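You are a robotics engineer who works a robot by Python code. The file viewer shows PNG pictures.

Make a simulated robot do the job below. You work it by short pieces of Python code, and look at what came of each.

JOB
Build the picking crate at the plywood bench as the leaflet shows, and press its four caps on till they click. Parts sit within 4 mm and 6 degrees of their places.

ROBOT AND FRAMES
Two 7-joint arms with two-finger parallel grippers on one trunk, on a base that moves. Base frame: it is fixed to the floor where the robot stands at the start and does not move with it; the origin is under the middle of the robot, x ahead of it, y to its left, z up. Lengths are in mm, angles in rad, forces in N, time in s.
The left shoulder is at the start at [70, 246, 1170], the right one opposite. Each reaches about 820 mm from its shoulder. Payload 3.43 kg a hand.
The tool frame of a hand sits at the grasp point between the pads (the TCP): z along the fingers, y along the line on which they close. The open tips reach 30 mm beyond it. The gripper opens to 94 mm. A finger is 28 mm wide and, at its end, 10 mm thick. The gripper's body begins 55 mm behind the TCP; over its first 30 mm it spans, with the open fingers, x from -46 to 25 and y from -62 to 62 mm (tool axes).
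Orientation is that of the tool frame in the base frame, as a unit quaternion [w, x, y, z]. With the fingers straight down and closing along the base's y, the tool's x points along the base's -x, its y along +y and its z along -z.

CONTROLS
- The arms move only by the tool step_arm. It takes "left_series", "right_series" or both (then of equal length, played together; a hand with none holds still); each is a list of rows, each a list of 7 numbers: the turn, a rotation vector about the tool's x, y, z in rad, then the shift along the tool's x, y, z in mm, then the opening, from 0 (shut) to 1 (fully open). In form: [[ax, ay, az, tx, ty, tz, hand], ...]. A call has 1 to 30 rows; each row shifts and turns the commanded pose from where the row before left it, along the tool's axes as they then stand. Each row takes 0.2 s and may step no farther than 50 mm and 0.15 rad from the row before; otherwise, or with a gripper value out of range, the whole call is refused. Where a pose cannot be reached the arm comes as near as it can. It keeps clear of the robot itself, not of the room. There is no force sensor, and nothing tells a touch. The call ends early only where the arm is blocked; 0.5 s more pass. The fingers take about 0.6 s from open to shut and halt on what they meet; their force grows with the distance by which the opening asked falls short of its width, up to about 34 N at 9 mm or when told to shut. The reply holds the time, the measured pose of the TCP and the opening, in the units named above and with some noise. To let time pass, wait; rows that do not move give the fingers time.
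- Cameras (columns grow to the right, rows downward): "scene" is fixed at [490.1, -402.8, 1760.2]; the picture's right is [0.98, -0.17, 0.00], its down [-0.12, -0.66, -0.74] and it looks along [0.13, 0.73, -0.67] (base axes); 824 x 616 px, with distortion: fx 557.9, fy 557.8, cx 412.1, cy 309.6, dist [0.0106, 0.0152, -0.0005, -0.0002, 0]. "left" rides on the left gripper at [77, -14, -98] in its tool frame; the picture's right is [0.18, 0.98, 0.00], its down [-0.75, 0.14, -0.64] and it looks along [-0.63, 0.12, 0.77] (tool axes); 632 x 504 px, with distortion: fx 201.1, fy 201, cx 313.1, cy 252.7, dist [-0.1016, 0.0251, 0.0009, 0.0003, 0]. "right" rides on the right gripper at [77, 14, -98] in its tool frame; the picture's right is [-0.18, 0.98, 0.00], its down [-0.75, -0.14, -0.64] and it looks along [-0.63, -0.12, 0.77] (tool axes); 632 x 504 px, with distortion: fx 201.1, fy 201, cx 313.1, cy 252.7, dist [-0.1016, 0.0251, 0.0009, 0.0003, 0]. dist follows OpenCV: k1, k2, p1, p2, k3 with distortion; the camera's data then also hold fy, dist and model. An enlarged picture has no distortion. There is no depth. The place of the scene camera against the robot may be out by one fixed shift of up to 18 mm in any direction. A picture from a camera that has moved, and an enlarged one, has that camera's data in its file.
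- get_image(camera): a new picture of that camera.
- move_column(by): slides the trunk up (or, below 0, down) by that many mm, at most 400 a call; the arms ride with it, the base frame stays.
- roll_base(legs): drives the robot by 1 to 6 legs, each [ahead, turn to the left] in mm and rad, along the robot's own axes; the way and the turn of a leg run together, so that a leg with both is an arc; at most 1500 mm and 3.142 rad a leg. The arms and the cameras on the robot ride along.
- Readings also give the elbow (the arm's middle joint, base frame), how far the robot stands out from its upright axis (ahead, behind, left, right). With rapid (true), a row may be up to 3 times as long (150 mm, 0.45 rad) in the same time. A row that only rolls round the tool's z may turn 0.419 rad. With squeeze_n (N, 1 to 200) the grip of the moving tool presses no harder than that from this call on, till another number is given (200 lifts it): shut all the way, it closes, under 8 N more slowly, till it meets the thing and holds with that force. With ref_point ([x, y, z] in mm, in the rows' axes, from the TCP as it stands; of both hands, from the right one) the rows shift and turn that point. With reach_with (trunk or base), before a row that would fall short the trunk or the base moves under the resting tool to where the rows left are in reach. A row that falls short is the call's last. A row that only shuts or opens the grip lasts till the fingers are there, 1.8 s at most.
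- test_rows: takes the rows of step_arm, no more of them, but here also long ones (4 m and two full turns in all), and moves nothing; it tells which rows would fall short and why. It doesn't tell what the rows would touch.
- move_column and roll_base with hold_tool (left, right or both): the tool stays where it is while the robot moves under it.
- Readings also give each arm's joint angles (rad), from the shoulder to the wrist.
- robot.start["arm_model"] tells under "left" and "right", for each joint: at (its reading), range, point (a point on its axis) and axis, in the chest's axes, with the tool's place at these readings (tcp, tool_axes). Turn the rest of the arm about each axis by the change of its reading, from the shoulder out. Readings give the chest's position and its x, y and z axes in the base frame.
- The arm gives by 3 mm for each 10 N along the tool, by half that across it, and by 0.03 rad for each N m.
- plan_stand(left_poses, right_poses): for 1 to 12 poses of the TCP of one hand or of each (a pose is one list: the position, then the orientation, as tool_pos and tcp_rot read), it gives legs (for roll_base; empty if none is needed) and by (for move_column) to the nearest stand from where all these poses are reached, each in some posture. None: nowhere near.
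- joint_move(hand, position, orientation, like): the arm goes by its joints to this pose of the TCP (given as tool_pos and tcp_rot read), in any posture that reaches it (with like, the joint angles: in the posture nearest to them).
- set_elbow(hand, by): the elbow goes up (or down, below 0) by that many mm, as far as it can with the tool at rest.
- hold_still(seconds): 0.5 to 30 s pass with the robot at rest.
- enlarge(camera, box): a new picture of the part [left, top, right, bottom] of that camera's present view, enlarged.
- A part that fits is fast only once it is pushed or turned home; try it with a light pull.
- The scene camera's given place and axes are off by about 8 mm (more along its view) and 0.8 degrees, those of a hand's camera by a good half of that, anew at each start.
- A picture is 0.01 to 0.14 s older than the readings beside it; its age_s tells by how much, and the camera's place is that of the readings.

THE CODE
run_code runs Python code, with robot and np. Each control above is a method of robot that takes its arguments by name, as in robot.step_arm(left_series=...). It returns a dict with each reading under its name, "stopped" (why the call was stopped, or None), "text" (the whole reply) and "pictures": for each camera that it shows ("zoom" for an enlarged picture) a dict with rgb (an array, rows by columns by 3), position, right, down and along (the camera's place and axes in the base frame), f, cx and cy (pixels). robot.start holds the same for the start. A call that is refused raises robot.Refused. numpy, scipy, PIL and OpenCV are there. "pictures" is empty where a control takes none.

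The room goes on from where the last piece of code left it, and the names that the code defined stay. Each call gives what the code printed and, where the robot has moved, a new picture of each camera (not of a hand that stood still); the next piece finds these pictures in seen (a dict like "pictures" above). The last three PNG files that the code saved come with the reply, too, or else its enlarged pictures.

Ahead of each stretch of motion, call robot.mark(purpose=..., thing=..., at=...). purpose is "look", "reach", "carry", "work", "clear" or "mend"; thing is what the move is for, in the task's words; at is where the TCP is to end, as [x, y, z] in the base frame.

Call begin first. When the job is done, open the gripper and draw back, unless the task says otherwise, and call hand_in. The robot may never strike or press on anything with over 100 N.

Request:
begin()

```text
The code runs in /workdir/runs/start0.
t: 0.0
left_tool_pos: [380.8, 448.3, 1215.1]
left_tcp_rot: [0.0, 0.0, 1.0, 0.0]
left_gripper_width: 93.9
left_joint angles: [2.96, -0.183, -0.759, 1.789, 0.747, -1.616, -0.318]
left_elbow: [140.3, 211.3, 1454.9]
right_tool_pos: [358.9, 4.8, 1146.1]
right_tcp_rot: [0.0, 0.001, 1.0, 0.0]
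right_gripper_width: 93.8
right_joint angles: [2.157, 0.379, 1.51, 1.881, 1.531, 1.894, -2.265]
right_elbow: [304.5, -324.8, 1323.1]
trunk travel left (down, up): [-750.0, 90.0]
robot x, y, heading: [1.5, -2.4, -0.005]
stands out: [433.0, 272.0, 509.0, 382.0]
chest position: [-0.8, 0.4, 1169.6]
chest axes: [[1.0, 0.0, -0.0001], [0.0, 1.0, -0.0001], [0.0001, 0.0001, 1.0]]
at 0 s; pictures: scene, right, left
```

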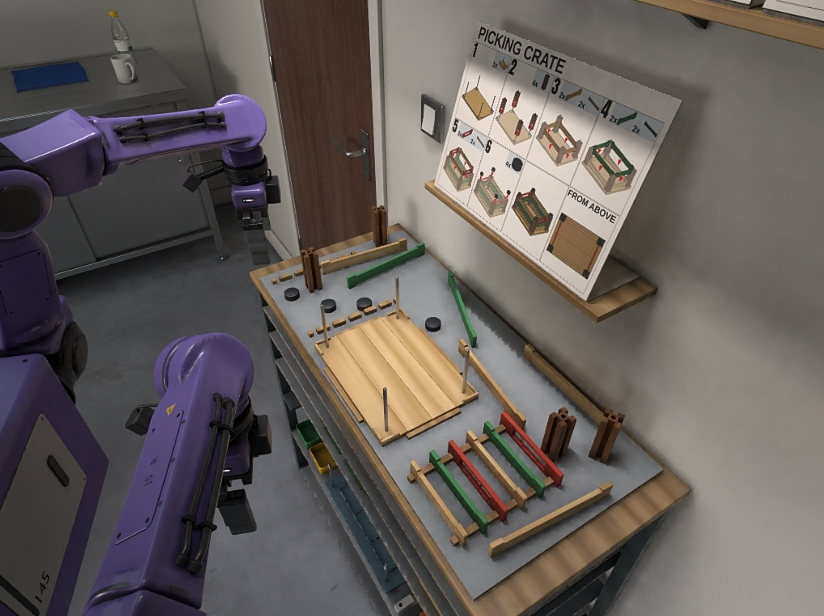

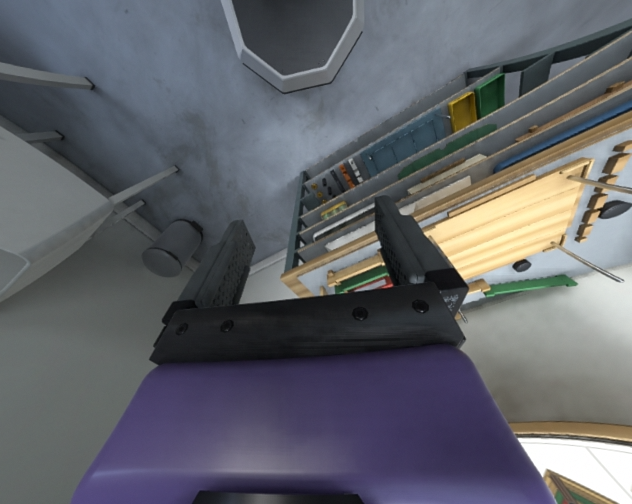

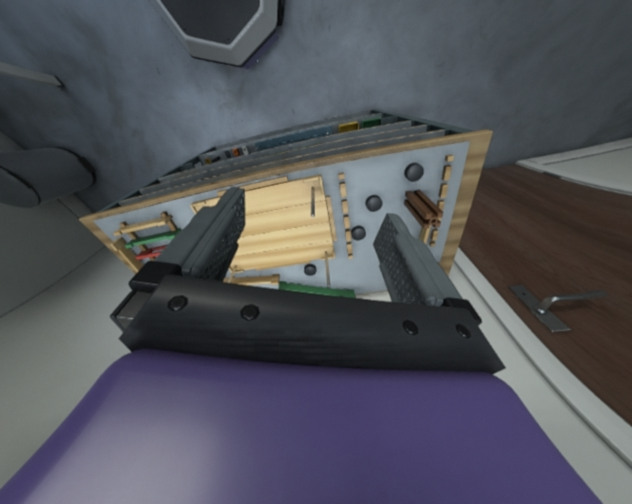

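```python
from PIL import Image
import cv2
print(robot.start.keys())
r=robot.enlarge(camera="scene",box=[425,10,695,310])
print(r['pictures']['zoom'].keys(), r['pictures']['zoom']['rgb'].shape)
r=robot.enlarge(camera="scene",box=[450,40,570,170])
r=robot.enlarge(camera="scene",box=[535,70,675,210])
```

```text
dict_keys(['stopped', 'text', 't', 'left_tool_pos', 'left_tcp_rot', 'left_gripper_width', 'left_joint angles', 'left_elbow', 'right_tool_pos', 'right_tcp_rot', 'right_gripper_width', 'right_joint angles', 'right_elbow', 'trunk travel left (down, up)', 'robot x, y, heading', 'stands out', 'chest position', 'chest axes', 'pictures', 'arm_model'])
dict_keys(['position', 'right', 'down', 'along', 'f', 'cx', 'cy', 'age_s', 'rgb']) (613, 824, 3)
at 0 s; pictures: 002_zoom.png, 003_zoom.png, 004_zoom.png
```

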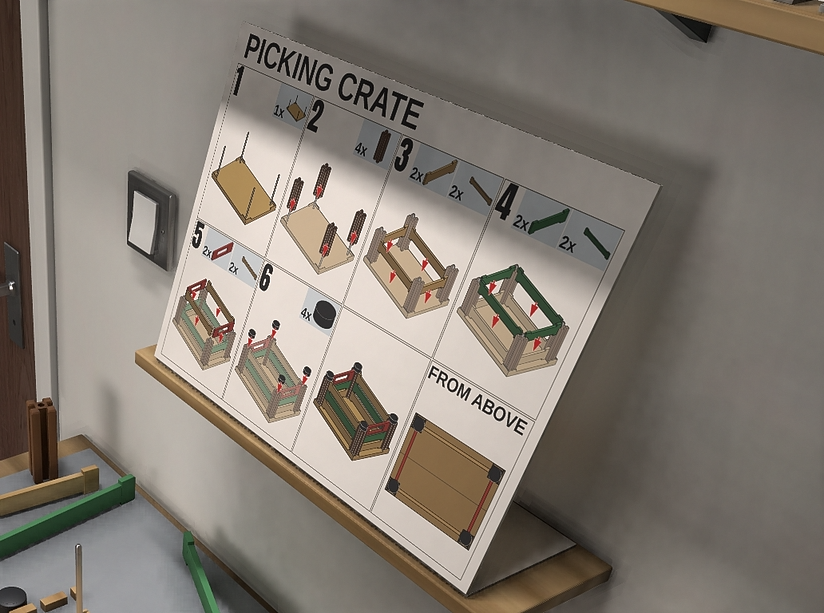

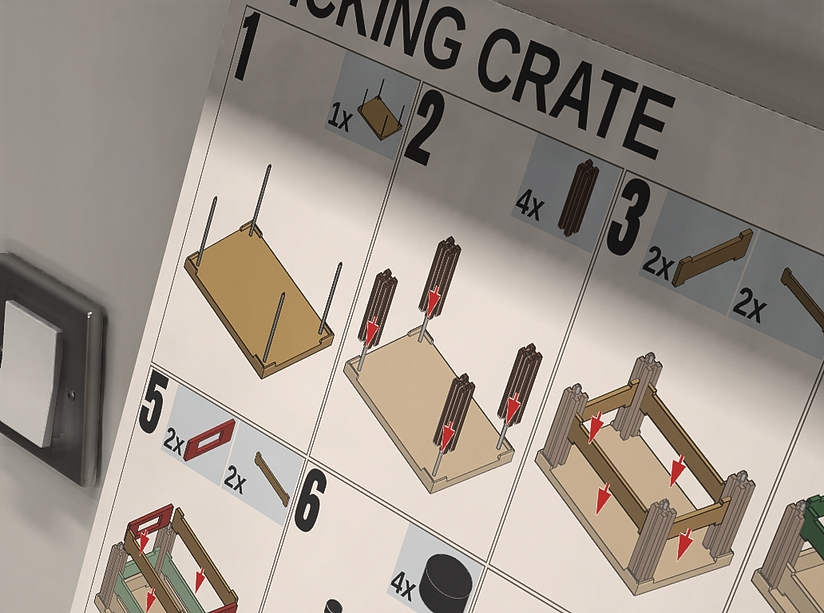

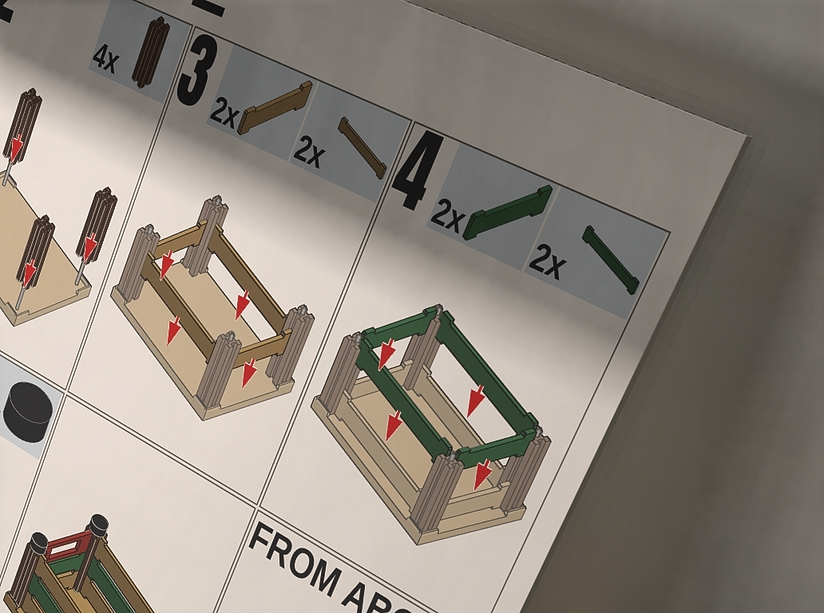

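```python
r=robot.enlarge(camera="scene",box=[435,115,535,225])
r=robot.enlarge(camera="scene",box=[500,175,620,295])
r=robot.enlarge(camera="scene",box=[240,190,700,616])
```

```text
at 0 s; pictures: 005_zoom.png, 006_zoom.png, 007_zoom.png
```

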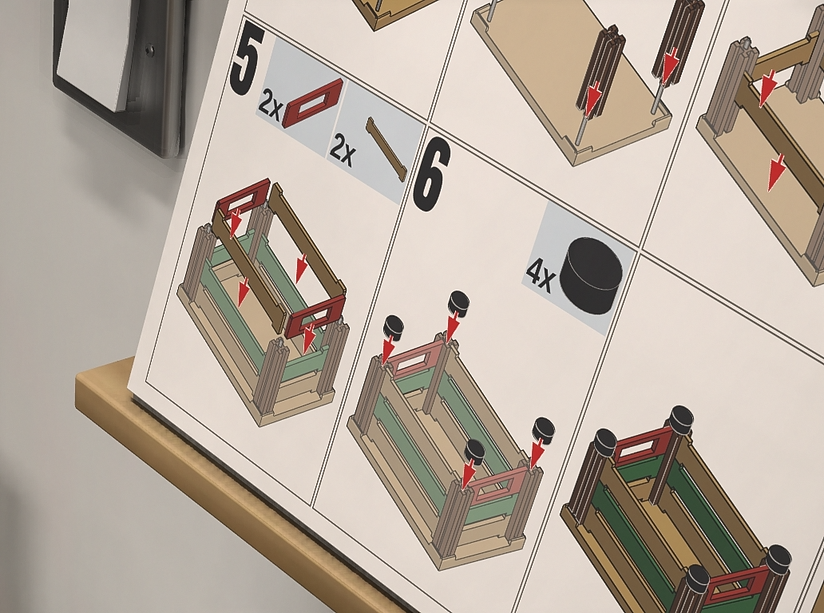

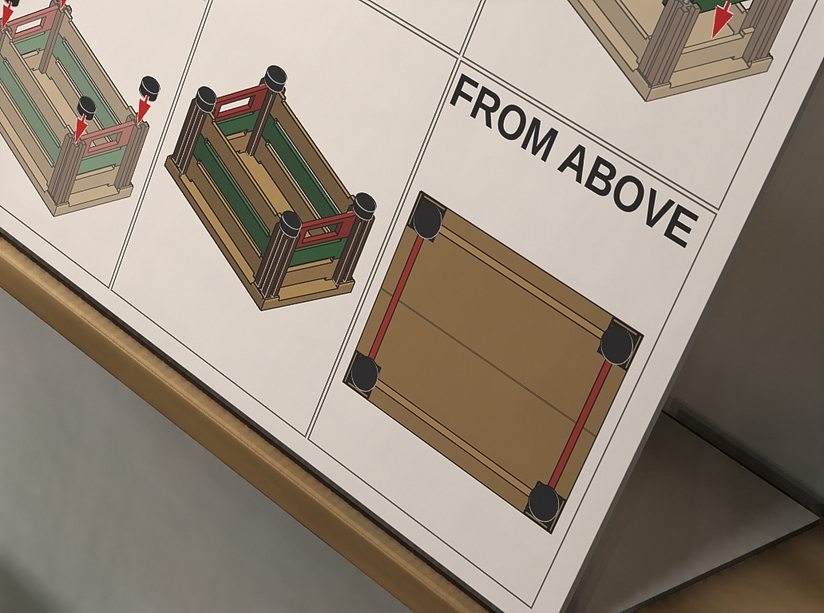

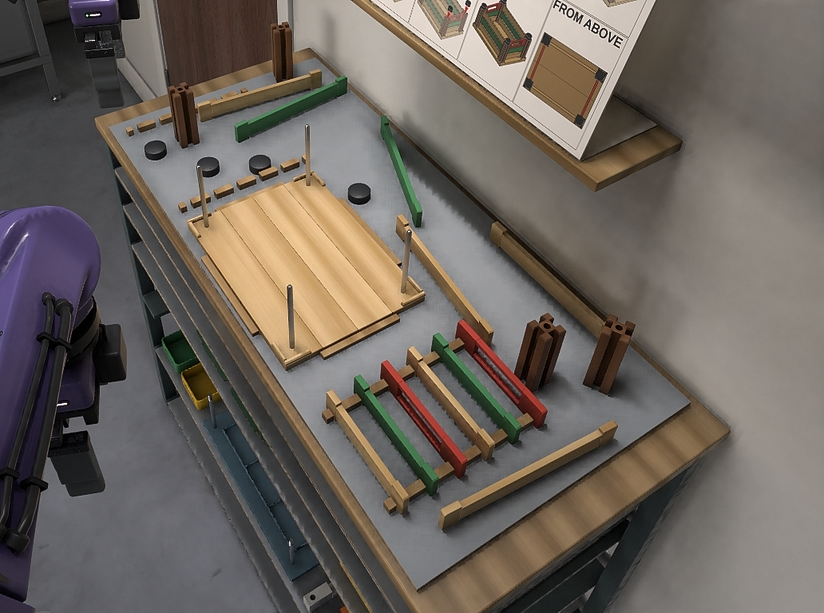

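```python
r=robot.enlarge(camera="scene",box=[255,195,445,340])
r=robot.enlarge(camera="scene",box=[300,270,520,450])
r=robot.enlarge(camera="scene",box=[400,390,640,570])
```

```text
at 0 s; pictures: 008_zoom.png, 009_zoom.png, 010_zoom.png
```

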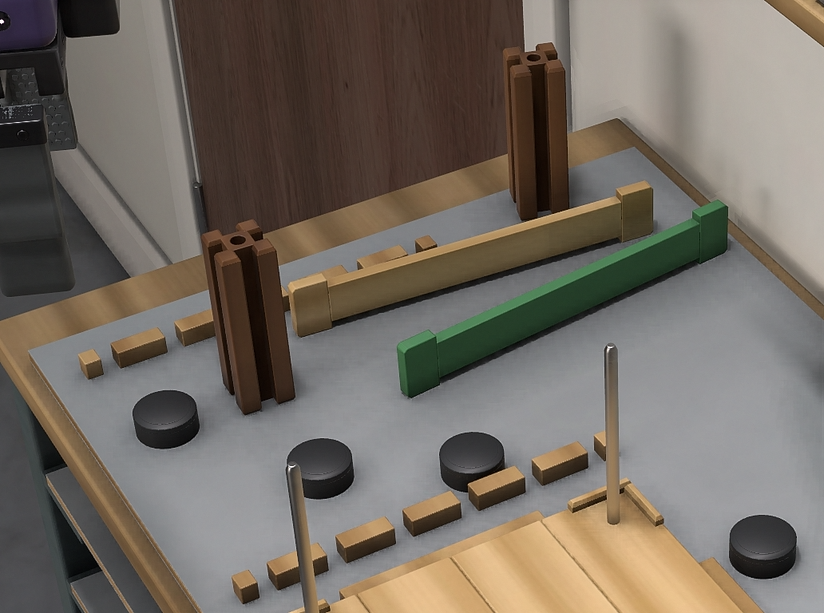

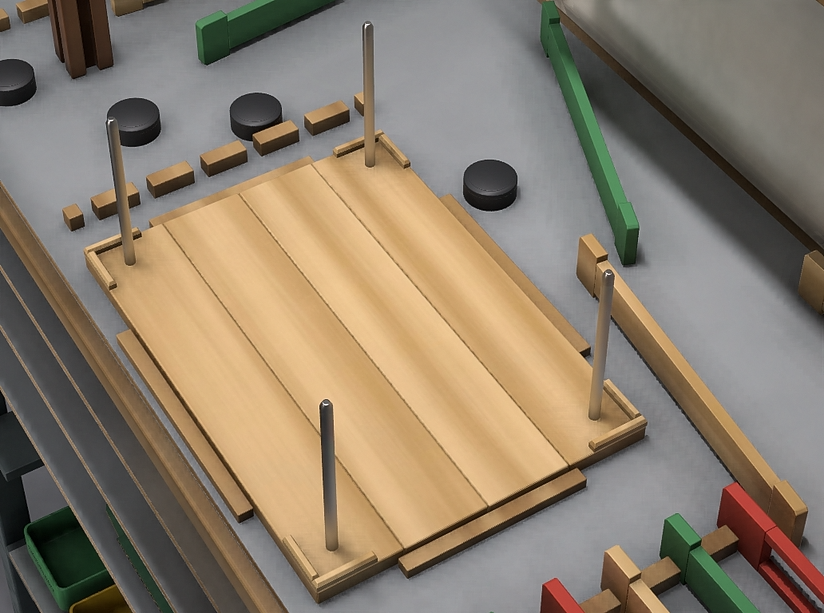

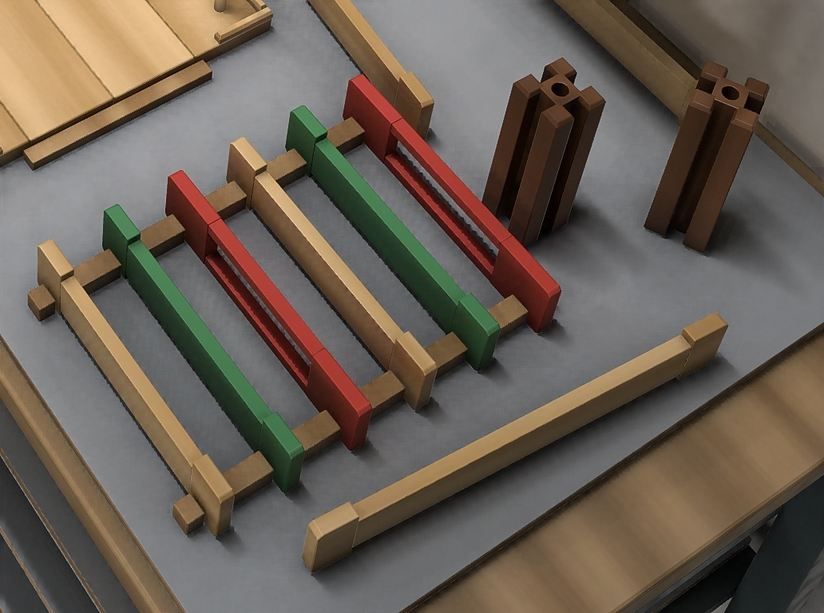

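```python
import pickle, os
print(os.getcwd(), os.listdir('.'))
for k,v in robot.start['pictures'].items():
    print(k,{a:b for a,b in v.items() if a!='rgb'})
print(robot.start['arm_model'])
Z={}
def zoom(cam,box,name=None):
    r=robot.enlarge(camera=cam,box=[int(b) for b in box])
    p=r['pictures']['zoom']
    if name: Z[name]=p
    return p
p=zoom('left',[290,110,500,300],'L0a'); print({a:b for a,b in p.items() if a!='rgb'})
p=zoom('left',[170,150,380,310],'L0b')
p=zoom('right',[430,110,632,310],'R0a')
```

```text
/workdir/runs/start0 ['now.json', '.link', '.new', '.mark', '.shown', 'printed.txt', 'pics']
scene {'position': array([ 490.1, -402.8, 1760.2]), 'right': array([ 0.9849, -0.1729,  0.    ]), 'down': array([-0.1155, -0.6578, -0.7443]), 'along': array([ 0.1287,  0.7331, -0.6678]), 'f': 557.9, 'cx': 412.1, 'cy': 309.6, 'fy': 557.8, 'dist': array([ 0.0106,  0.0152, -0.0005, -0.0002,  0.    ]), 'model': 'radial', 'age_s': 0.087}
right {'position': array([ 281.4,   20.9, 1243.2]), 'right': array([0.1842, 0.9829, 0.0019]), 'down': array([ 0.754 , -0.1425,  0.6413]), 'along': array([ 0.6306, -0.1167, -0.7673]), 'f': 201.1, 'cx': 313.1, 'cy': 252.7, 'fy': 201.0, 'dist': array([-0.1016,  0.0251,  0.0009,  0.0003,  0.    ]), 'model': 'radial', 'age_s': 0.074}
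left {'position': array([ 302.5,  433.2, 1313.7]), 'right': array([-1.837e-01,  9.830e-01, -4.000e-04]), 'down': array([0.7539, 0.1411, 0.6417]), 'along': array([ 0.6307,  0.1176, -0.767 ]), 'f': 201.1, 'cx': 313.1, 'cy': 252.7, 'fy': 201.0, 'dist': array([-0.1016,  0.0251,  0.0009,  0.0003,  0.    ]), 'model': 'radial', 'age_s': 0.071}
{'left': {'at': [2.96008, -0.18413, -0.75904, 1.78896, 0.74648, -1.61617, -0.31765], 'range': [[-1.15192, 2.96706], [-0.40143, 2.56563], [-2.56563, 2.56563], [0.03491, 2.51327], [-2.86234, 2.86234], [-2.86234, 2.86234], [-3.00197, 3.00197]], 'point': [[69.9, 177.0, 0.1], [69.9, 246.2, 0.1], [85.3, 230.3, 84.1], [143.1, 213.2, 279.9], [225.7, 287.2, 284.7], [380.5, 446.5, 235.6], [380.5, 446.5, 180.6]], 'axis': [[0.0, -1.0, -0.0001], [-0.9836, 0.0, 0.1804], [-0.1774, 0.1831, -0.967], [-0.653, 0.7132, 0.2549], [-0.6804, -0.7002, 0.2161], [0.2703, -0.8226, 0.5003], [-0.0002, 0.0, 1.0]], 'slides': [False, False, False, False, False, False, False], 'tcp': [380.6, 446.5, 45.6], 'tool_axes': [[-1.0, 0.0, -0.0002], [0.0, 1.0, 0.0], [0.0002, 0.0, -1.0]]}, 'right': {'at': [2.15758, 0.37909, 1.51006, 1.88234, 1.53118, 1.89438, -2.26596], 'range': [[-1.15192, 2.96706], [-0.40143, 2.56563], [-2.56563, 2.56563], [0.03491, 2.51327], [-2.86234, 2.86234], [-2.86234, 2.86234], [-3.00197, 3.00197]], 'point': [[69.9, -177.2, 0.1], [69.9, -246.4, 0.1], [137.1, -278.5, 44.7], [304.0, -326.1, 153.6], [338.3, -221.5, 168.3], [358.3, 5.1, 165.8], [358.2, 5.1, 110.8]], 'axis': [[0.0, -1.0, -0.0001], [0.5537, 0.0001, -0.8327], [0.7736, -0.3702, 0.5144], [-0.534, 0.0563, 0.8436], [0.0878, 0.9961, -0.0109], [-0.6654, 0.5553, -0.4989], [-0.001, 0.001, -1.0]], 'slides': [False, False, False, False, False, False, False], 'tcp': [358.1, 5.3, -24.2], 'tool_axes': [[-1.0,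 0.0002, 0.001], [0.0002, 1.0, 0.001], [-0.001, 0.001, -1.0]]}}
{'position': array([ 302.5,  433.2, 1313.7]), 'right': array([-1.837e-01,  9.830e-01, -4.000e-04]), 'down': array([0.7539, 0.1411, 0.6417]), 'along': array([ 0.6307,  0.1176, -0.767 ]), 'f': 482.3, 'cx': 96.1, 'cy': 381.5, 'age_s': 0.071}
at 0 s; pictures: 011_zoom.png, 012_zoom.png, 013_zoom.png
```

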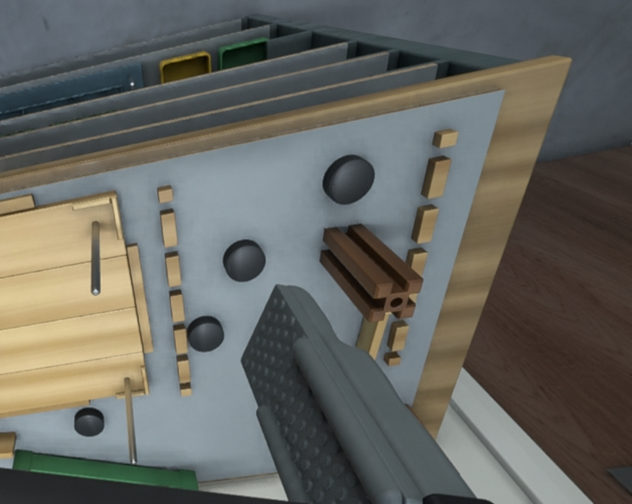

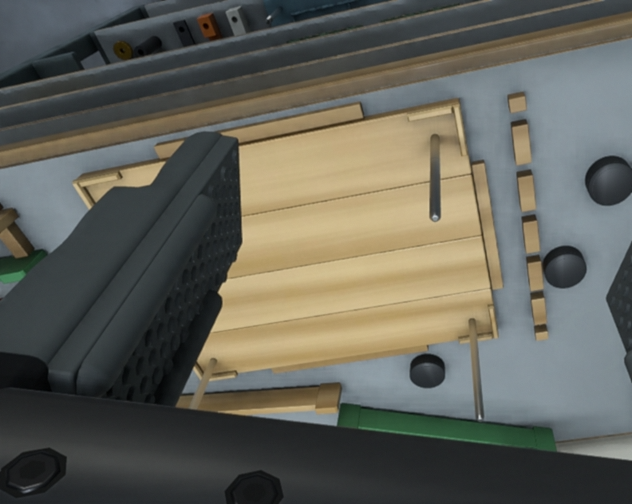

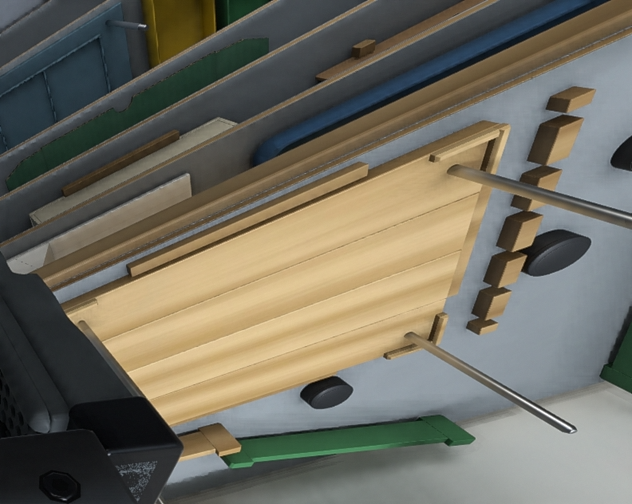

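```python
from scipy.spatial.transform import Rotation as Rot
from scipy.optimize import least_squares
np.set_printoptions(precision=2,suppress=True,linewidth=160)
def camR(p):
    R=np.array([p['right'],p['down'],p['along']]).T
    U,S,Vt=np.linalg.svd(R); return U@Vt
def ray(p,u,v):
    if 'dist' in p and p.get('dist') is not None:
        K=np.array([[p['f'],0,p['cx']],[0,p.get('fy',p['f']),p['cy']],[0,0,1]])
        xy=cv2.undistortPointsIter(np.array([[[u,v]]],float),K,np.array(p['dist']),None,None,(3,100,1e-9))[0,0]
    else: xy=np.array([(u-p['cx'])/p['f'],(v-p['cy'])/p['f']])
    d=camR(p)@np.array([xy[0],xy[1],1]); return np.array(p['position'],float),d/np.linalg.norm(d)
def proj(p,X):
    X=np.atleast_2d(X); c=(X-p['position'])@camR(p); x=c[:,0]/c[:,2]; y=c[:,1]/c[:,2]
    if 'dist' in p and p.get('dist') is not None:
        k1,k2,p1,p2,k3=p['dist']; r2=x*x+y*y; s=1+k1*r2+k2*r2*r2+k3*r2**3
        x,y=x*s+2*p1*x*y+p2*(r2+2*x*x),y*s+p1*(r2+2*y*y)+2*p2*x*y
    return np.stack([p['f']*x+p['cx'],p.get('fy',p['f'])*y+p['cy']],1)
def tri(obs):
    A=np.zeros((3,3));b=np.zeros(3);rs=[]
    for p,u,v in obs:
        o,d=ray(p,u,v); M=np.eye(3)-np.outer(d,d); A+=M;b+=M@o; rs.append((o,M))
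    X=np.linalg.solve(A,b); return X,[round(float(np.linalg.norm(M@(X-o))),1) for o,M in rs]
def onz(p,u,v,z):
    o,d=ray(p,u,v); return o+d*(z-o[2])/d[2]
S9=zoom('scene',[300,270,520,450],'S9'); S8=zoom('scene',[255,195,445,340],'S8'); S10=zoom('scene',[400,390,640,570],'S10')
L0a,L0b,R0a=Z['L0a'],Z['L0b'],Z['R0a']
print('A bot',tri([(S9,129,262),(L0b,435,137),(R0a,452,170)]), tri([(L0b,435,137),(R0a,452,170)]))
print('A top',tri([(S9,111,120),(L0b,435,217)]))
print('B bot',tri([(S9,370,163),(L0b,473,322),(R0a,410,337)]),tri([(L0b,473,322),(R0a,410,337)]))
print('B top',tri([(S9,368,23),(L0b,479,418),(R0a,573,429)]),tri([(L0b,479,418),(R0a,573,429)]))
print('C bot',tri([(S9,595,416),(L0b,214,361)]))
print('D bot',tri([(S9,332,546),(R0a,82,323)]))
```

```text
A bot (array([462.71, 458.31, 902.56]), [8.8, 4.6, 7.0]) (array([468.57, 462.62, 899.64]), [3.1, 3.1])
A top (array([ 460.43,  460.69, 1018.45]), [5.1, 5.1])
B bot (array([626.19, 523.03, 905.34]), [9.7, 7.1, 6.2]) (array([637.34, 531.19, 899.63]), [1.7, 1.7])
B top (array([ 625.2 ,  522.9 , 1021.93]), [7.0, 6.1, 4.3]) (array([ 635.28,  529.99, 1018.11]), [0.1, 0.1])
C bot (array([719.42, 286.03, 903.87]), [7.2, 7.2])
D bot (array([550.54, 211.7 , 915.01]), [3.2, 3.2])
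at 0 s; pictures: 014_zoom.png, 015_zoom.png, 016_zoom.png
```

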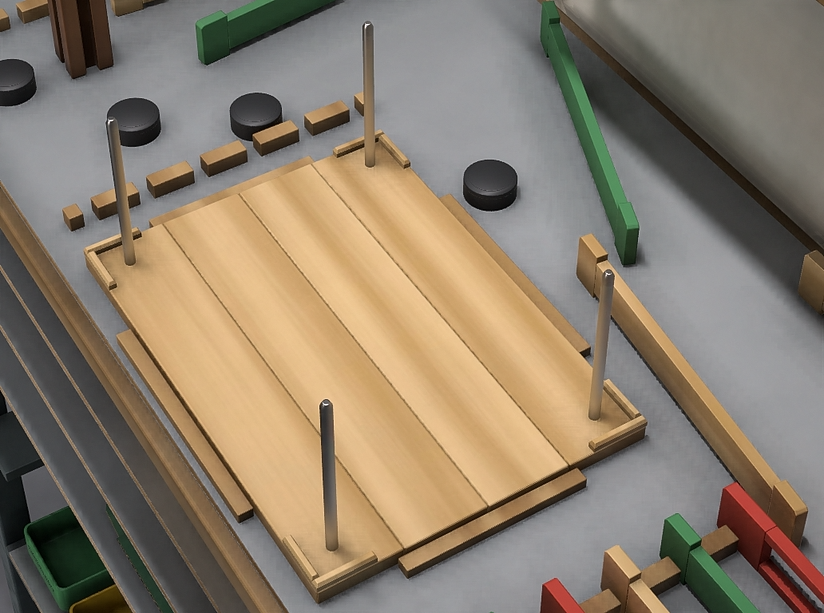

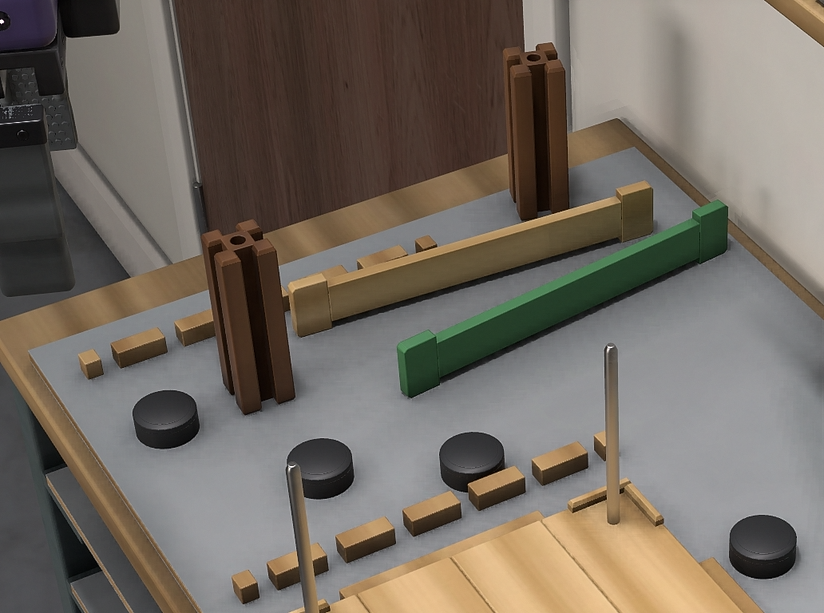

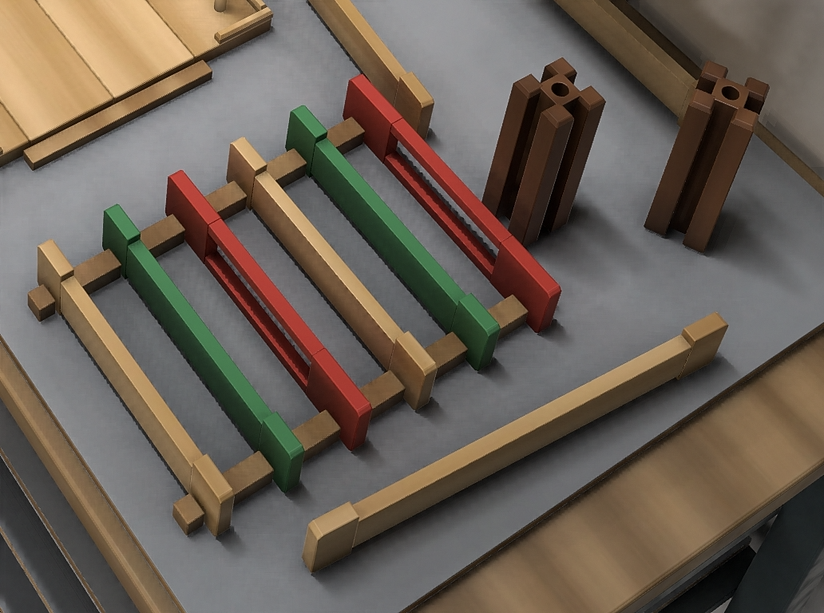

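```python
Sp=zoom('scene',[530,390,640,472],'Sp')
Sr=zoom('scene',[430,490,540,572],'Sr')
Sc=zoom('scene',[345,375,455,457],'Sc')
print({a:b for a,b in Sp.items() if a!='rgb'})
```

```text
{'position': array([ 490.1, -402.8, 1760.2]), 'right': array([ 0.98, -0.17,  0.  ]), 'down': array([-0.12, -0.66, -0.74]), 'along': array([ 0.13,  0.73, -0.67]), 'f': 4173.3, 'cx': -879.2, 'cy': -600.6, 'age_s': 0.087}
at 0 s; pictures: 017_zoom.png, 018_zoom.png, 019_zoom.png
```

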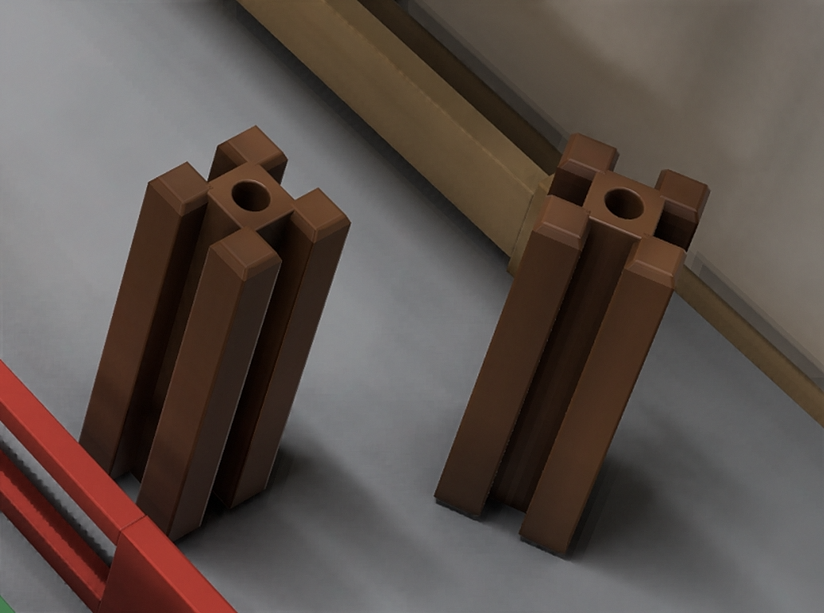

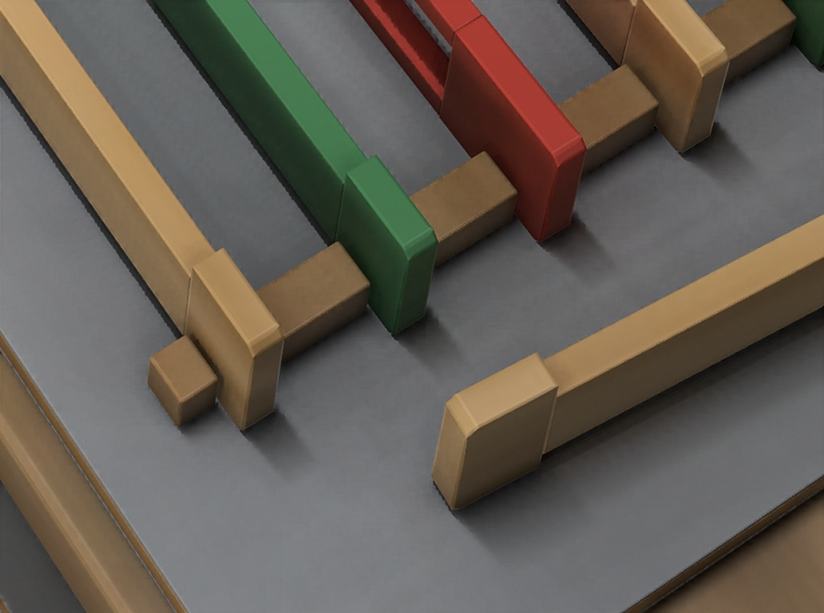

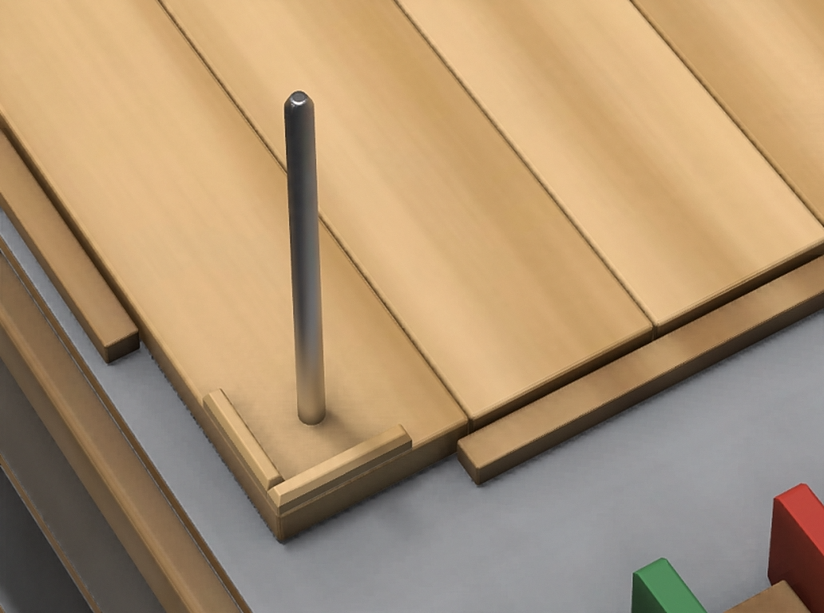

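```python
L1=zoom('left',[360,140,465,224],'L1')
L2=zoom('left',[290,165,395,249],'L2')
L3=zoom('left',[280,230,385,314],'L3')
```

```text
at 0 s; pictures: 020_zoom.png, 021_zoom.png, 022_zoom.png
```

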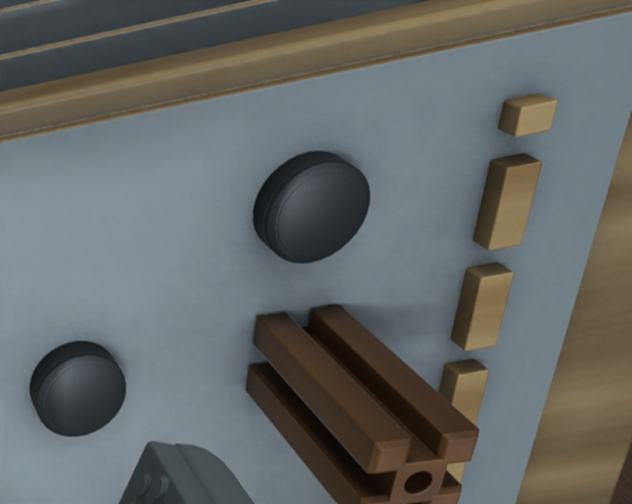

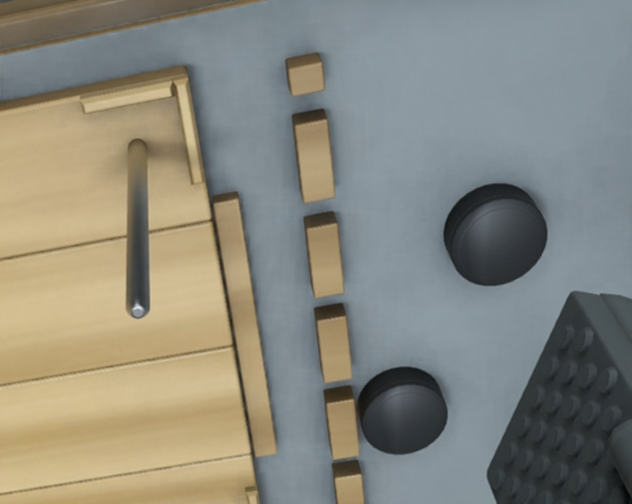

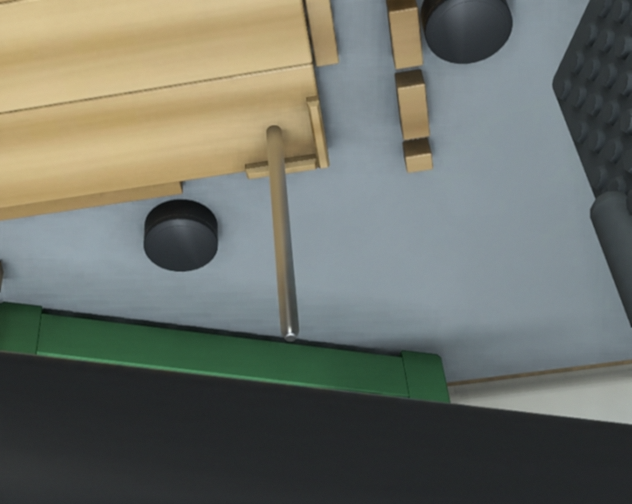

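```python
Sa=zoom('scene',[245,235,355,317],'Sa')
Sb=zoom('scene',[300,275,410,357],'Sb')
Sd=zoom('scene',[345,195,455,277],'Sd')
```

```text
at 0 s; pictures: 023_zoom.png, 024_zoom.png, 025_zoom.png
```

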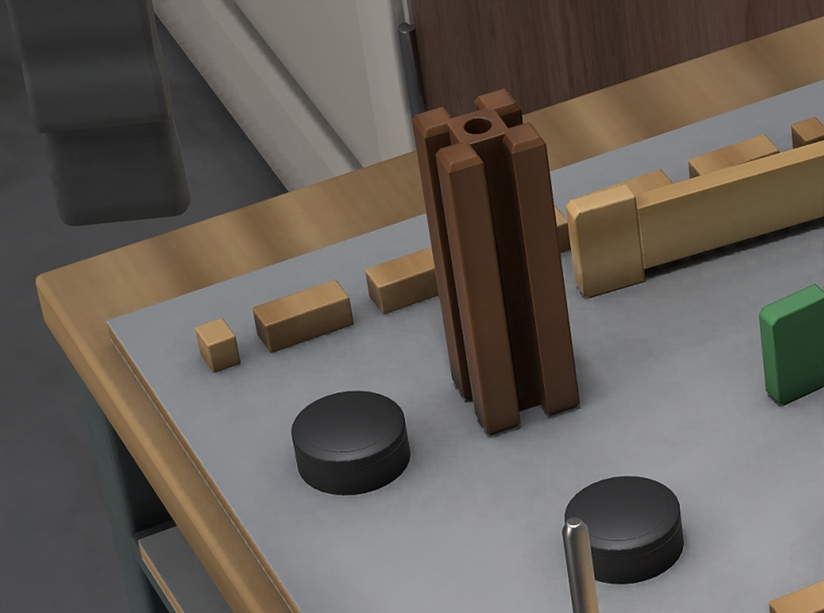

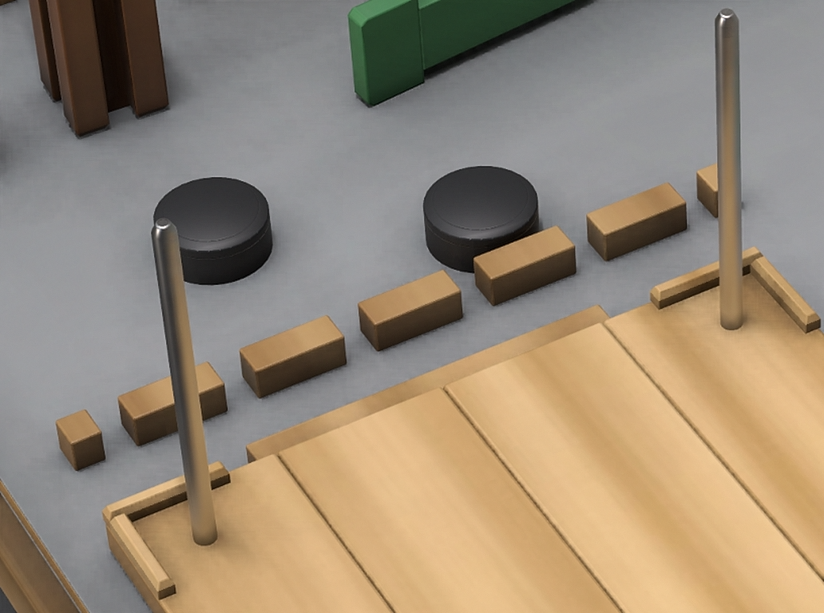

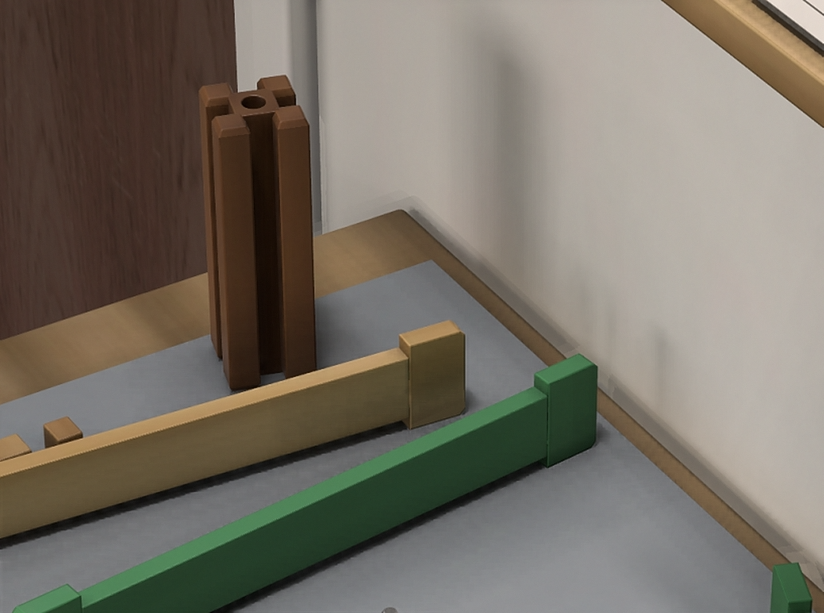

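```python
for i in range(4):
    r=robot.get_image(camera='left'); p=r['pictures']['left']
    print(r.get('t'),r.get('left_tool_pos'),r.get('left_tcp_rot'),p['position'],np.round(p['along'],4).tolist())
print(r['text'])
```

```text
None None None [ 302.5  433.2 1313.7] [0.6307, 0.1176, -0.767]
None None None [ 302.5  433.2 1313.7] [0.6307, 0.1176, -0.767]
None None None [ 302.5  433.2 1313.7] [0.6307, 0.1176, -0.767]
None None None [ 302.5  433.2 1313.7] [0.6307, 0.1176, -0.767]
taken
at 0 s; pictures: none, as the robot has not moved
```

```python
for n,p in Z.items():
    p['name']=n; p['cam']={'S':'scene','L':'left','R':'right'}[n[0]]; p['stop']=0
OBS=[]
def ob(pt,*a):
    for i in range(0,len(a),3): OBS.append((pt,a[i],a[i+1],a[i+2]))
ob('Atop','Sb',163,224,'L2',137,311)
ob('Abot','Sb',205,538,'L2',137,147,'R0a',452,170)
ob('Btop','Sb',727,14,'L3',290,335,'R0a',573,429)
ob('Bbot','Sb',731,323,'L3',274,132,'R0a',410,337)
ob('p1','Sa',478,125,'L1',418,482)
ob('cubeA','Sb',79.5,426,'L2',307,79)
ob('cubeL','Sa',215.5,332,'L1',535.5,118.5)
ob('c1','Sa',349,423,'L1',322,213)
ob('c2','Sb',212,211,'L2',497,242)
ob('c3','Sb',481,198,'L2',403,420)
ob('c4','S9',490,178,'L3',181,245)
ob('Dbot','Sc',312,415,'R0a',82,323)
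ob('Dtop','Sc',299,98)
ob('Cbot','S9',595,416,'L0b',214,361)
ob('Ctop','S9',608,272)
CAL={c:np.zeros(6) for c in ('scene','left','right')}
def corr(p,cal=None,extra=None):
    c=(CAL[p['cam']] if cal is None else cal)
    if extra is not None: c=c+extra
    R=camR(p); R2=R@Rot.from_rotvec(c[:3]).as_matrix()
    q={k:v for k,v in p.items()}; q['position']=np.array(p['position'])+R@c[3:]
    q['right'],q['down'],q['along']=R2.T; return q
def rods(g):
    cx,cy,th,a,b,z0,h=g; v=np.array([np.cos(th),np.sin(th),0]); u=np.array([-np.sin(th),np.cos(th),0]); c=np.array([cx,cy,z0]); o={}
    for n,(i,j) in dict(A=(-1,1),B=(1,1),C=(1,-1),D=(-1,-1)).items():
        o[n+'bot']=c+v*i*a/2+u*j*b/2; o[n+'top']=o[n+'bot']+[0,0,h]
    return o
G=np.array([601,376,0.385,180,260,900,118.])
free=['p1','cubeA','cubeL','c1','c2','c3','c4']
P0={n:tri([(Z[o[1]],o[2],o[3]) for o in OBS if o[0]==n])[0] for n in free}
def res(x):
    cal={'scene':x[0:6],'left':x[6:12],'right':x[12:18]}; pts=rods(x[18:25])
    for i,n in enumerate(free): pts[n]=x[25+3*i:28+3*i]
    r=[]
    for n,im,u,v in OBS:
        p=Z[im]; r+=list((proj(corr(p,cal[p['cam']]),pts[n])[0]-[u,v])/1.5)
    r+=list(x[0:3]/0.009)+list(x[3:6]/10)
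    for k in (6,12): r+=list(x[k:k+3]/0.005)+list(x[k+3:k+6]/3)
    r+=[(pts['c1'][2]-pts[k][2])/0.5 for k in('c2','c3','c4')]+[(pts['cubeA'][2]-pts['cubeL'][2])/0.3]
    return np.array(r)
x0=np.concatenate([np.zeros(18),G]+[P0[n] for n in free])
s=least_squares(res,x0,x_scale='jac'); x=s.x
print(s.cost,np.abs(s.fun).max())
sd=np.sqrt(np.diag(np.linalg.inv(s.jac.T@s.jac)))
for i,c in enumerate(('scene','left','right')): CAL[c]=x[6*i:6*i+6]; print(c,np.degrees(CAL[c][:3]),CAL[c][3:])
G=x[18:25]; print(G,np.degrees(G[2]),sd[18:25])
for i,n in enumerate(free): print(n,x[25+3*i:28+3*i])
print(rods(G))
```

```text
14.316214160256825 1.5665923036733982
scene [ 0.55  0.17 -0.19] [2.9  1.77 1.05]
left [0.29 0.08 0.13] [-0.39  0.75  4.21]
right [ 0.2   0.18 -0.17] [-0.78 -0.78 -4.47]
[593.28 376.6    0.38 176.18 256.18 903.92 119.03] 21.813286670818524 [3.48 2.83 0.   1.56 2.21 4.24 1.09]
p1 [ 443.82  684.43 1000.72]
cubeA [429.93 516.44 903.23]
cubeL [348.25 720.71 903.26]
c1 [390.75 662.14 906.58]
c2 [474.57 603.13 906.69]
c3 [558.2  594.83 906.85]
c4 [703.23 499.49 906.51]
{'Abot': array([463.9 , 462.79, 903.92]), 'Atop': array([ 463.9 ,  462.79, 1022.95]), 'Bbot': array([627.46, 528.25, 903.92]), 'Btop': array([ 627.46,  528.25, 1022.95]), 'Cbot': array([722.66, 290.42, 903.92]), 'Ctop': array([ 722.66,  290.42, 1022.95]), 'Dbot': array([559.09, 224.95, 903.92]), 'Dtop': array([ 559.09,  224.95, 1022.95])}
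at 0 s; pictures: none, as the robot has not moved
```

```python
TH=G[2]; C0=np.array([G[0],G[1],0])
def B2W(v,u,z): return np.array([C0[0]+v*np.cos(TH)-u*np.sin(TH),C0[1]+v*np.sin(TH)+u*np.cos(TH),z])
def W2B(X):
    d=np.array(X)-C0; return np.array([d[0]*np.cos(TH)+d[1]*np.sin(TH),-d[0]*np.sin(TH)+d[1]*np.cos(TH),X[2]])
def oz(n,u,v,z): return onz(corr(Z[n]),u,v,z)
def height(n,ub,vb,ut,vt,z0):
    P=oz(n,ub,vb,z0); o,d=ray(corr(Z[n]),ut,vt); t=((P[:2]-o[:2])@d[:2])/(d[:2]@d[:2]); return P,(o+d*t)-P
ZM=891
print('cube',height('Sb',77,470,72,443,ZM))
print('plate',height('Sc',279,544,279,513,ZM))
print('slat',height('Sr',241,431,253,357,ZM),height('Sr',395,336,414,258,ZM),height('Sr',539,242,564,163,ZM),height('Sr',454,512,469,413,ZM))
print('post',height('Sp',567,556,672,289,ZM),height('Sp',176,541,244,283,ZM))
for z in (927,):
    for q in [(191,268),(222,248),(279,325),(249,345)]: print(W2B(oz('Sr',*q,z)))
for q in [(555,172),(532,232),(672,289),(710,185),(624,204),(578,132),(616,150),(590,207),(577,251),(623,269)]: print(q,W2B(oz('Sp',*q,1000)))
S7=zoom('scene',[240,190,700,616],'S7'); S7.update(name='S7',cam='scene',stop=0)
def ortho(p,z,v0,v1,u0,u1,s=1.0):
    us=np.arange(u1,u0,-1/s); vs=np.arange(v1,v0,-1/s); U,V=np.meshgrid(us,vs)
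    X=np.stack([C0[0]+V*np.cos(TH)-U*np.sin(TH),C0[1]+V*np.sin(TH)+U*np.cos(TH),np.full_like(U,z)],-1).reshape(-1,3)
    m=proj(corr(p),X).reshape(U.shape+(2,)).astype(np.float32)
    return cv2.remap(p['rgb'],m[...,0],m[...,1],cv2.INTER_CUBIC)
im=ortho(S7,ZM,-220,400,-620,620,1.0).copy()
for u in range(-600,601,100): cv2.line(im,(620-u,0),(620-u,620),(255,255,0),1); cv2.putText(im,str(u),(622-u,12),0,0.4,(255,255,0),1)
for v in range(-200,401,100): cv2.line(im,(0,400-v),(1240,400-v),(255,255,0),1); cv2.putText(im,str(v),(2,398-v),0,0.4,(255,255,0),1)
Image.fromarray(im).save('o.png')
```

```text
cube (array([427.64, 510.58, 891.  ]), array([-0.18, -0.01, 11.16]))
plate (array([546.71, 197.36, 891.  ]), array([ 0.39, -0.04, 12.8 ]))
slat (array([646.66,  -8.97, 891.  ]), array([ 0.37, -0.14, 32.68])) (array([684.32,   5.67, 891.  ]), array([ 0.89, -0.42, 34.29])) (array([721.12,  20.99, 891.  ]), array([ 1.33, -0.72, 34.71])) (array([686.29, -33.32, 891.  ]), array([-1.04,  0.54, 42.96]))
post (array([936.26,  94.82, 891.  ]), array([ -0.68,   0.6 , 104.26])) (array([845.3 , 114.73, 891.  ]), array([ -1.63,   1.1 , 100.39]))
[ -94.34 -356.86  927.  ]
[ -86.27 -356.66  927.  ]
[ -85.99 -376.55  927.  ]
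[ -93.78 -376.79  927.  ]
(555, 172) [ 211.69 -353.28 1000.  ]
(532, 232) [ 194.69 -362.62 1000.  ]
(672, 289) [ 209.6 -390.1 1000. ]
(710, 185) [ 238.97 -374.38 1000.  ]
(624, 204) [ 218.25 -367.93 1000.  ]
(578, 132) [ 224.78 -347.84 1000.  ]
(616, 150) [ 228.31 -356.11 1000.  ]
(590, 207) [ 211.06 -364.5  1000.  ]
(577, 251) [ 199.39 -371.66 1000.  ]
(623, 269) [ 204.44 -380.55 1000.  ]
at 0 s; pictures: o.png
```

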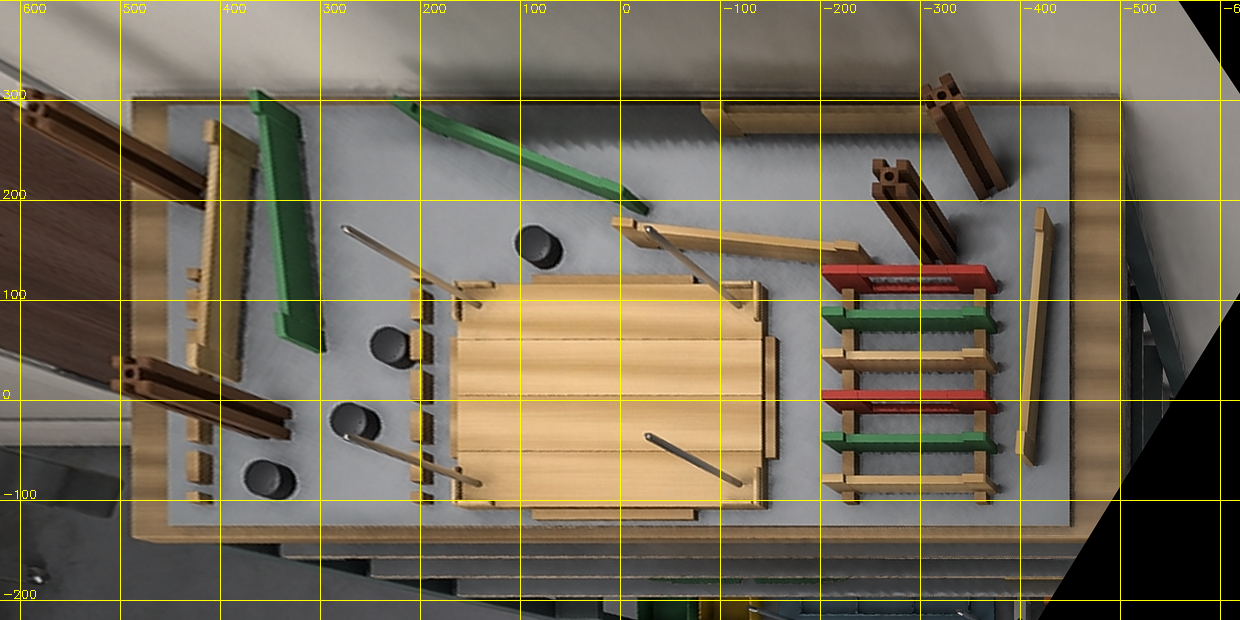

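```python
def zz(cam,box,name,stop=None):
    p=zoom(cam,box,name); p.update(name=name,cam=cam,stop=STOP if stop is None else stop); return p
STOP=0
zz('right',[200,0,400,160],'Rb'); zz('left',[130,0,330,160],'Lb'); zz('scene',[160,90,320,280],'Sh')
```

```text
at 0 s; pictures: 031_zoom.png, 032_zoom.png, 033_zoom.png
```

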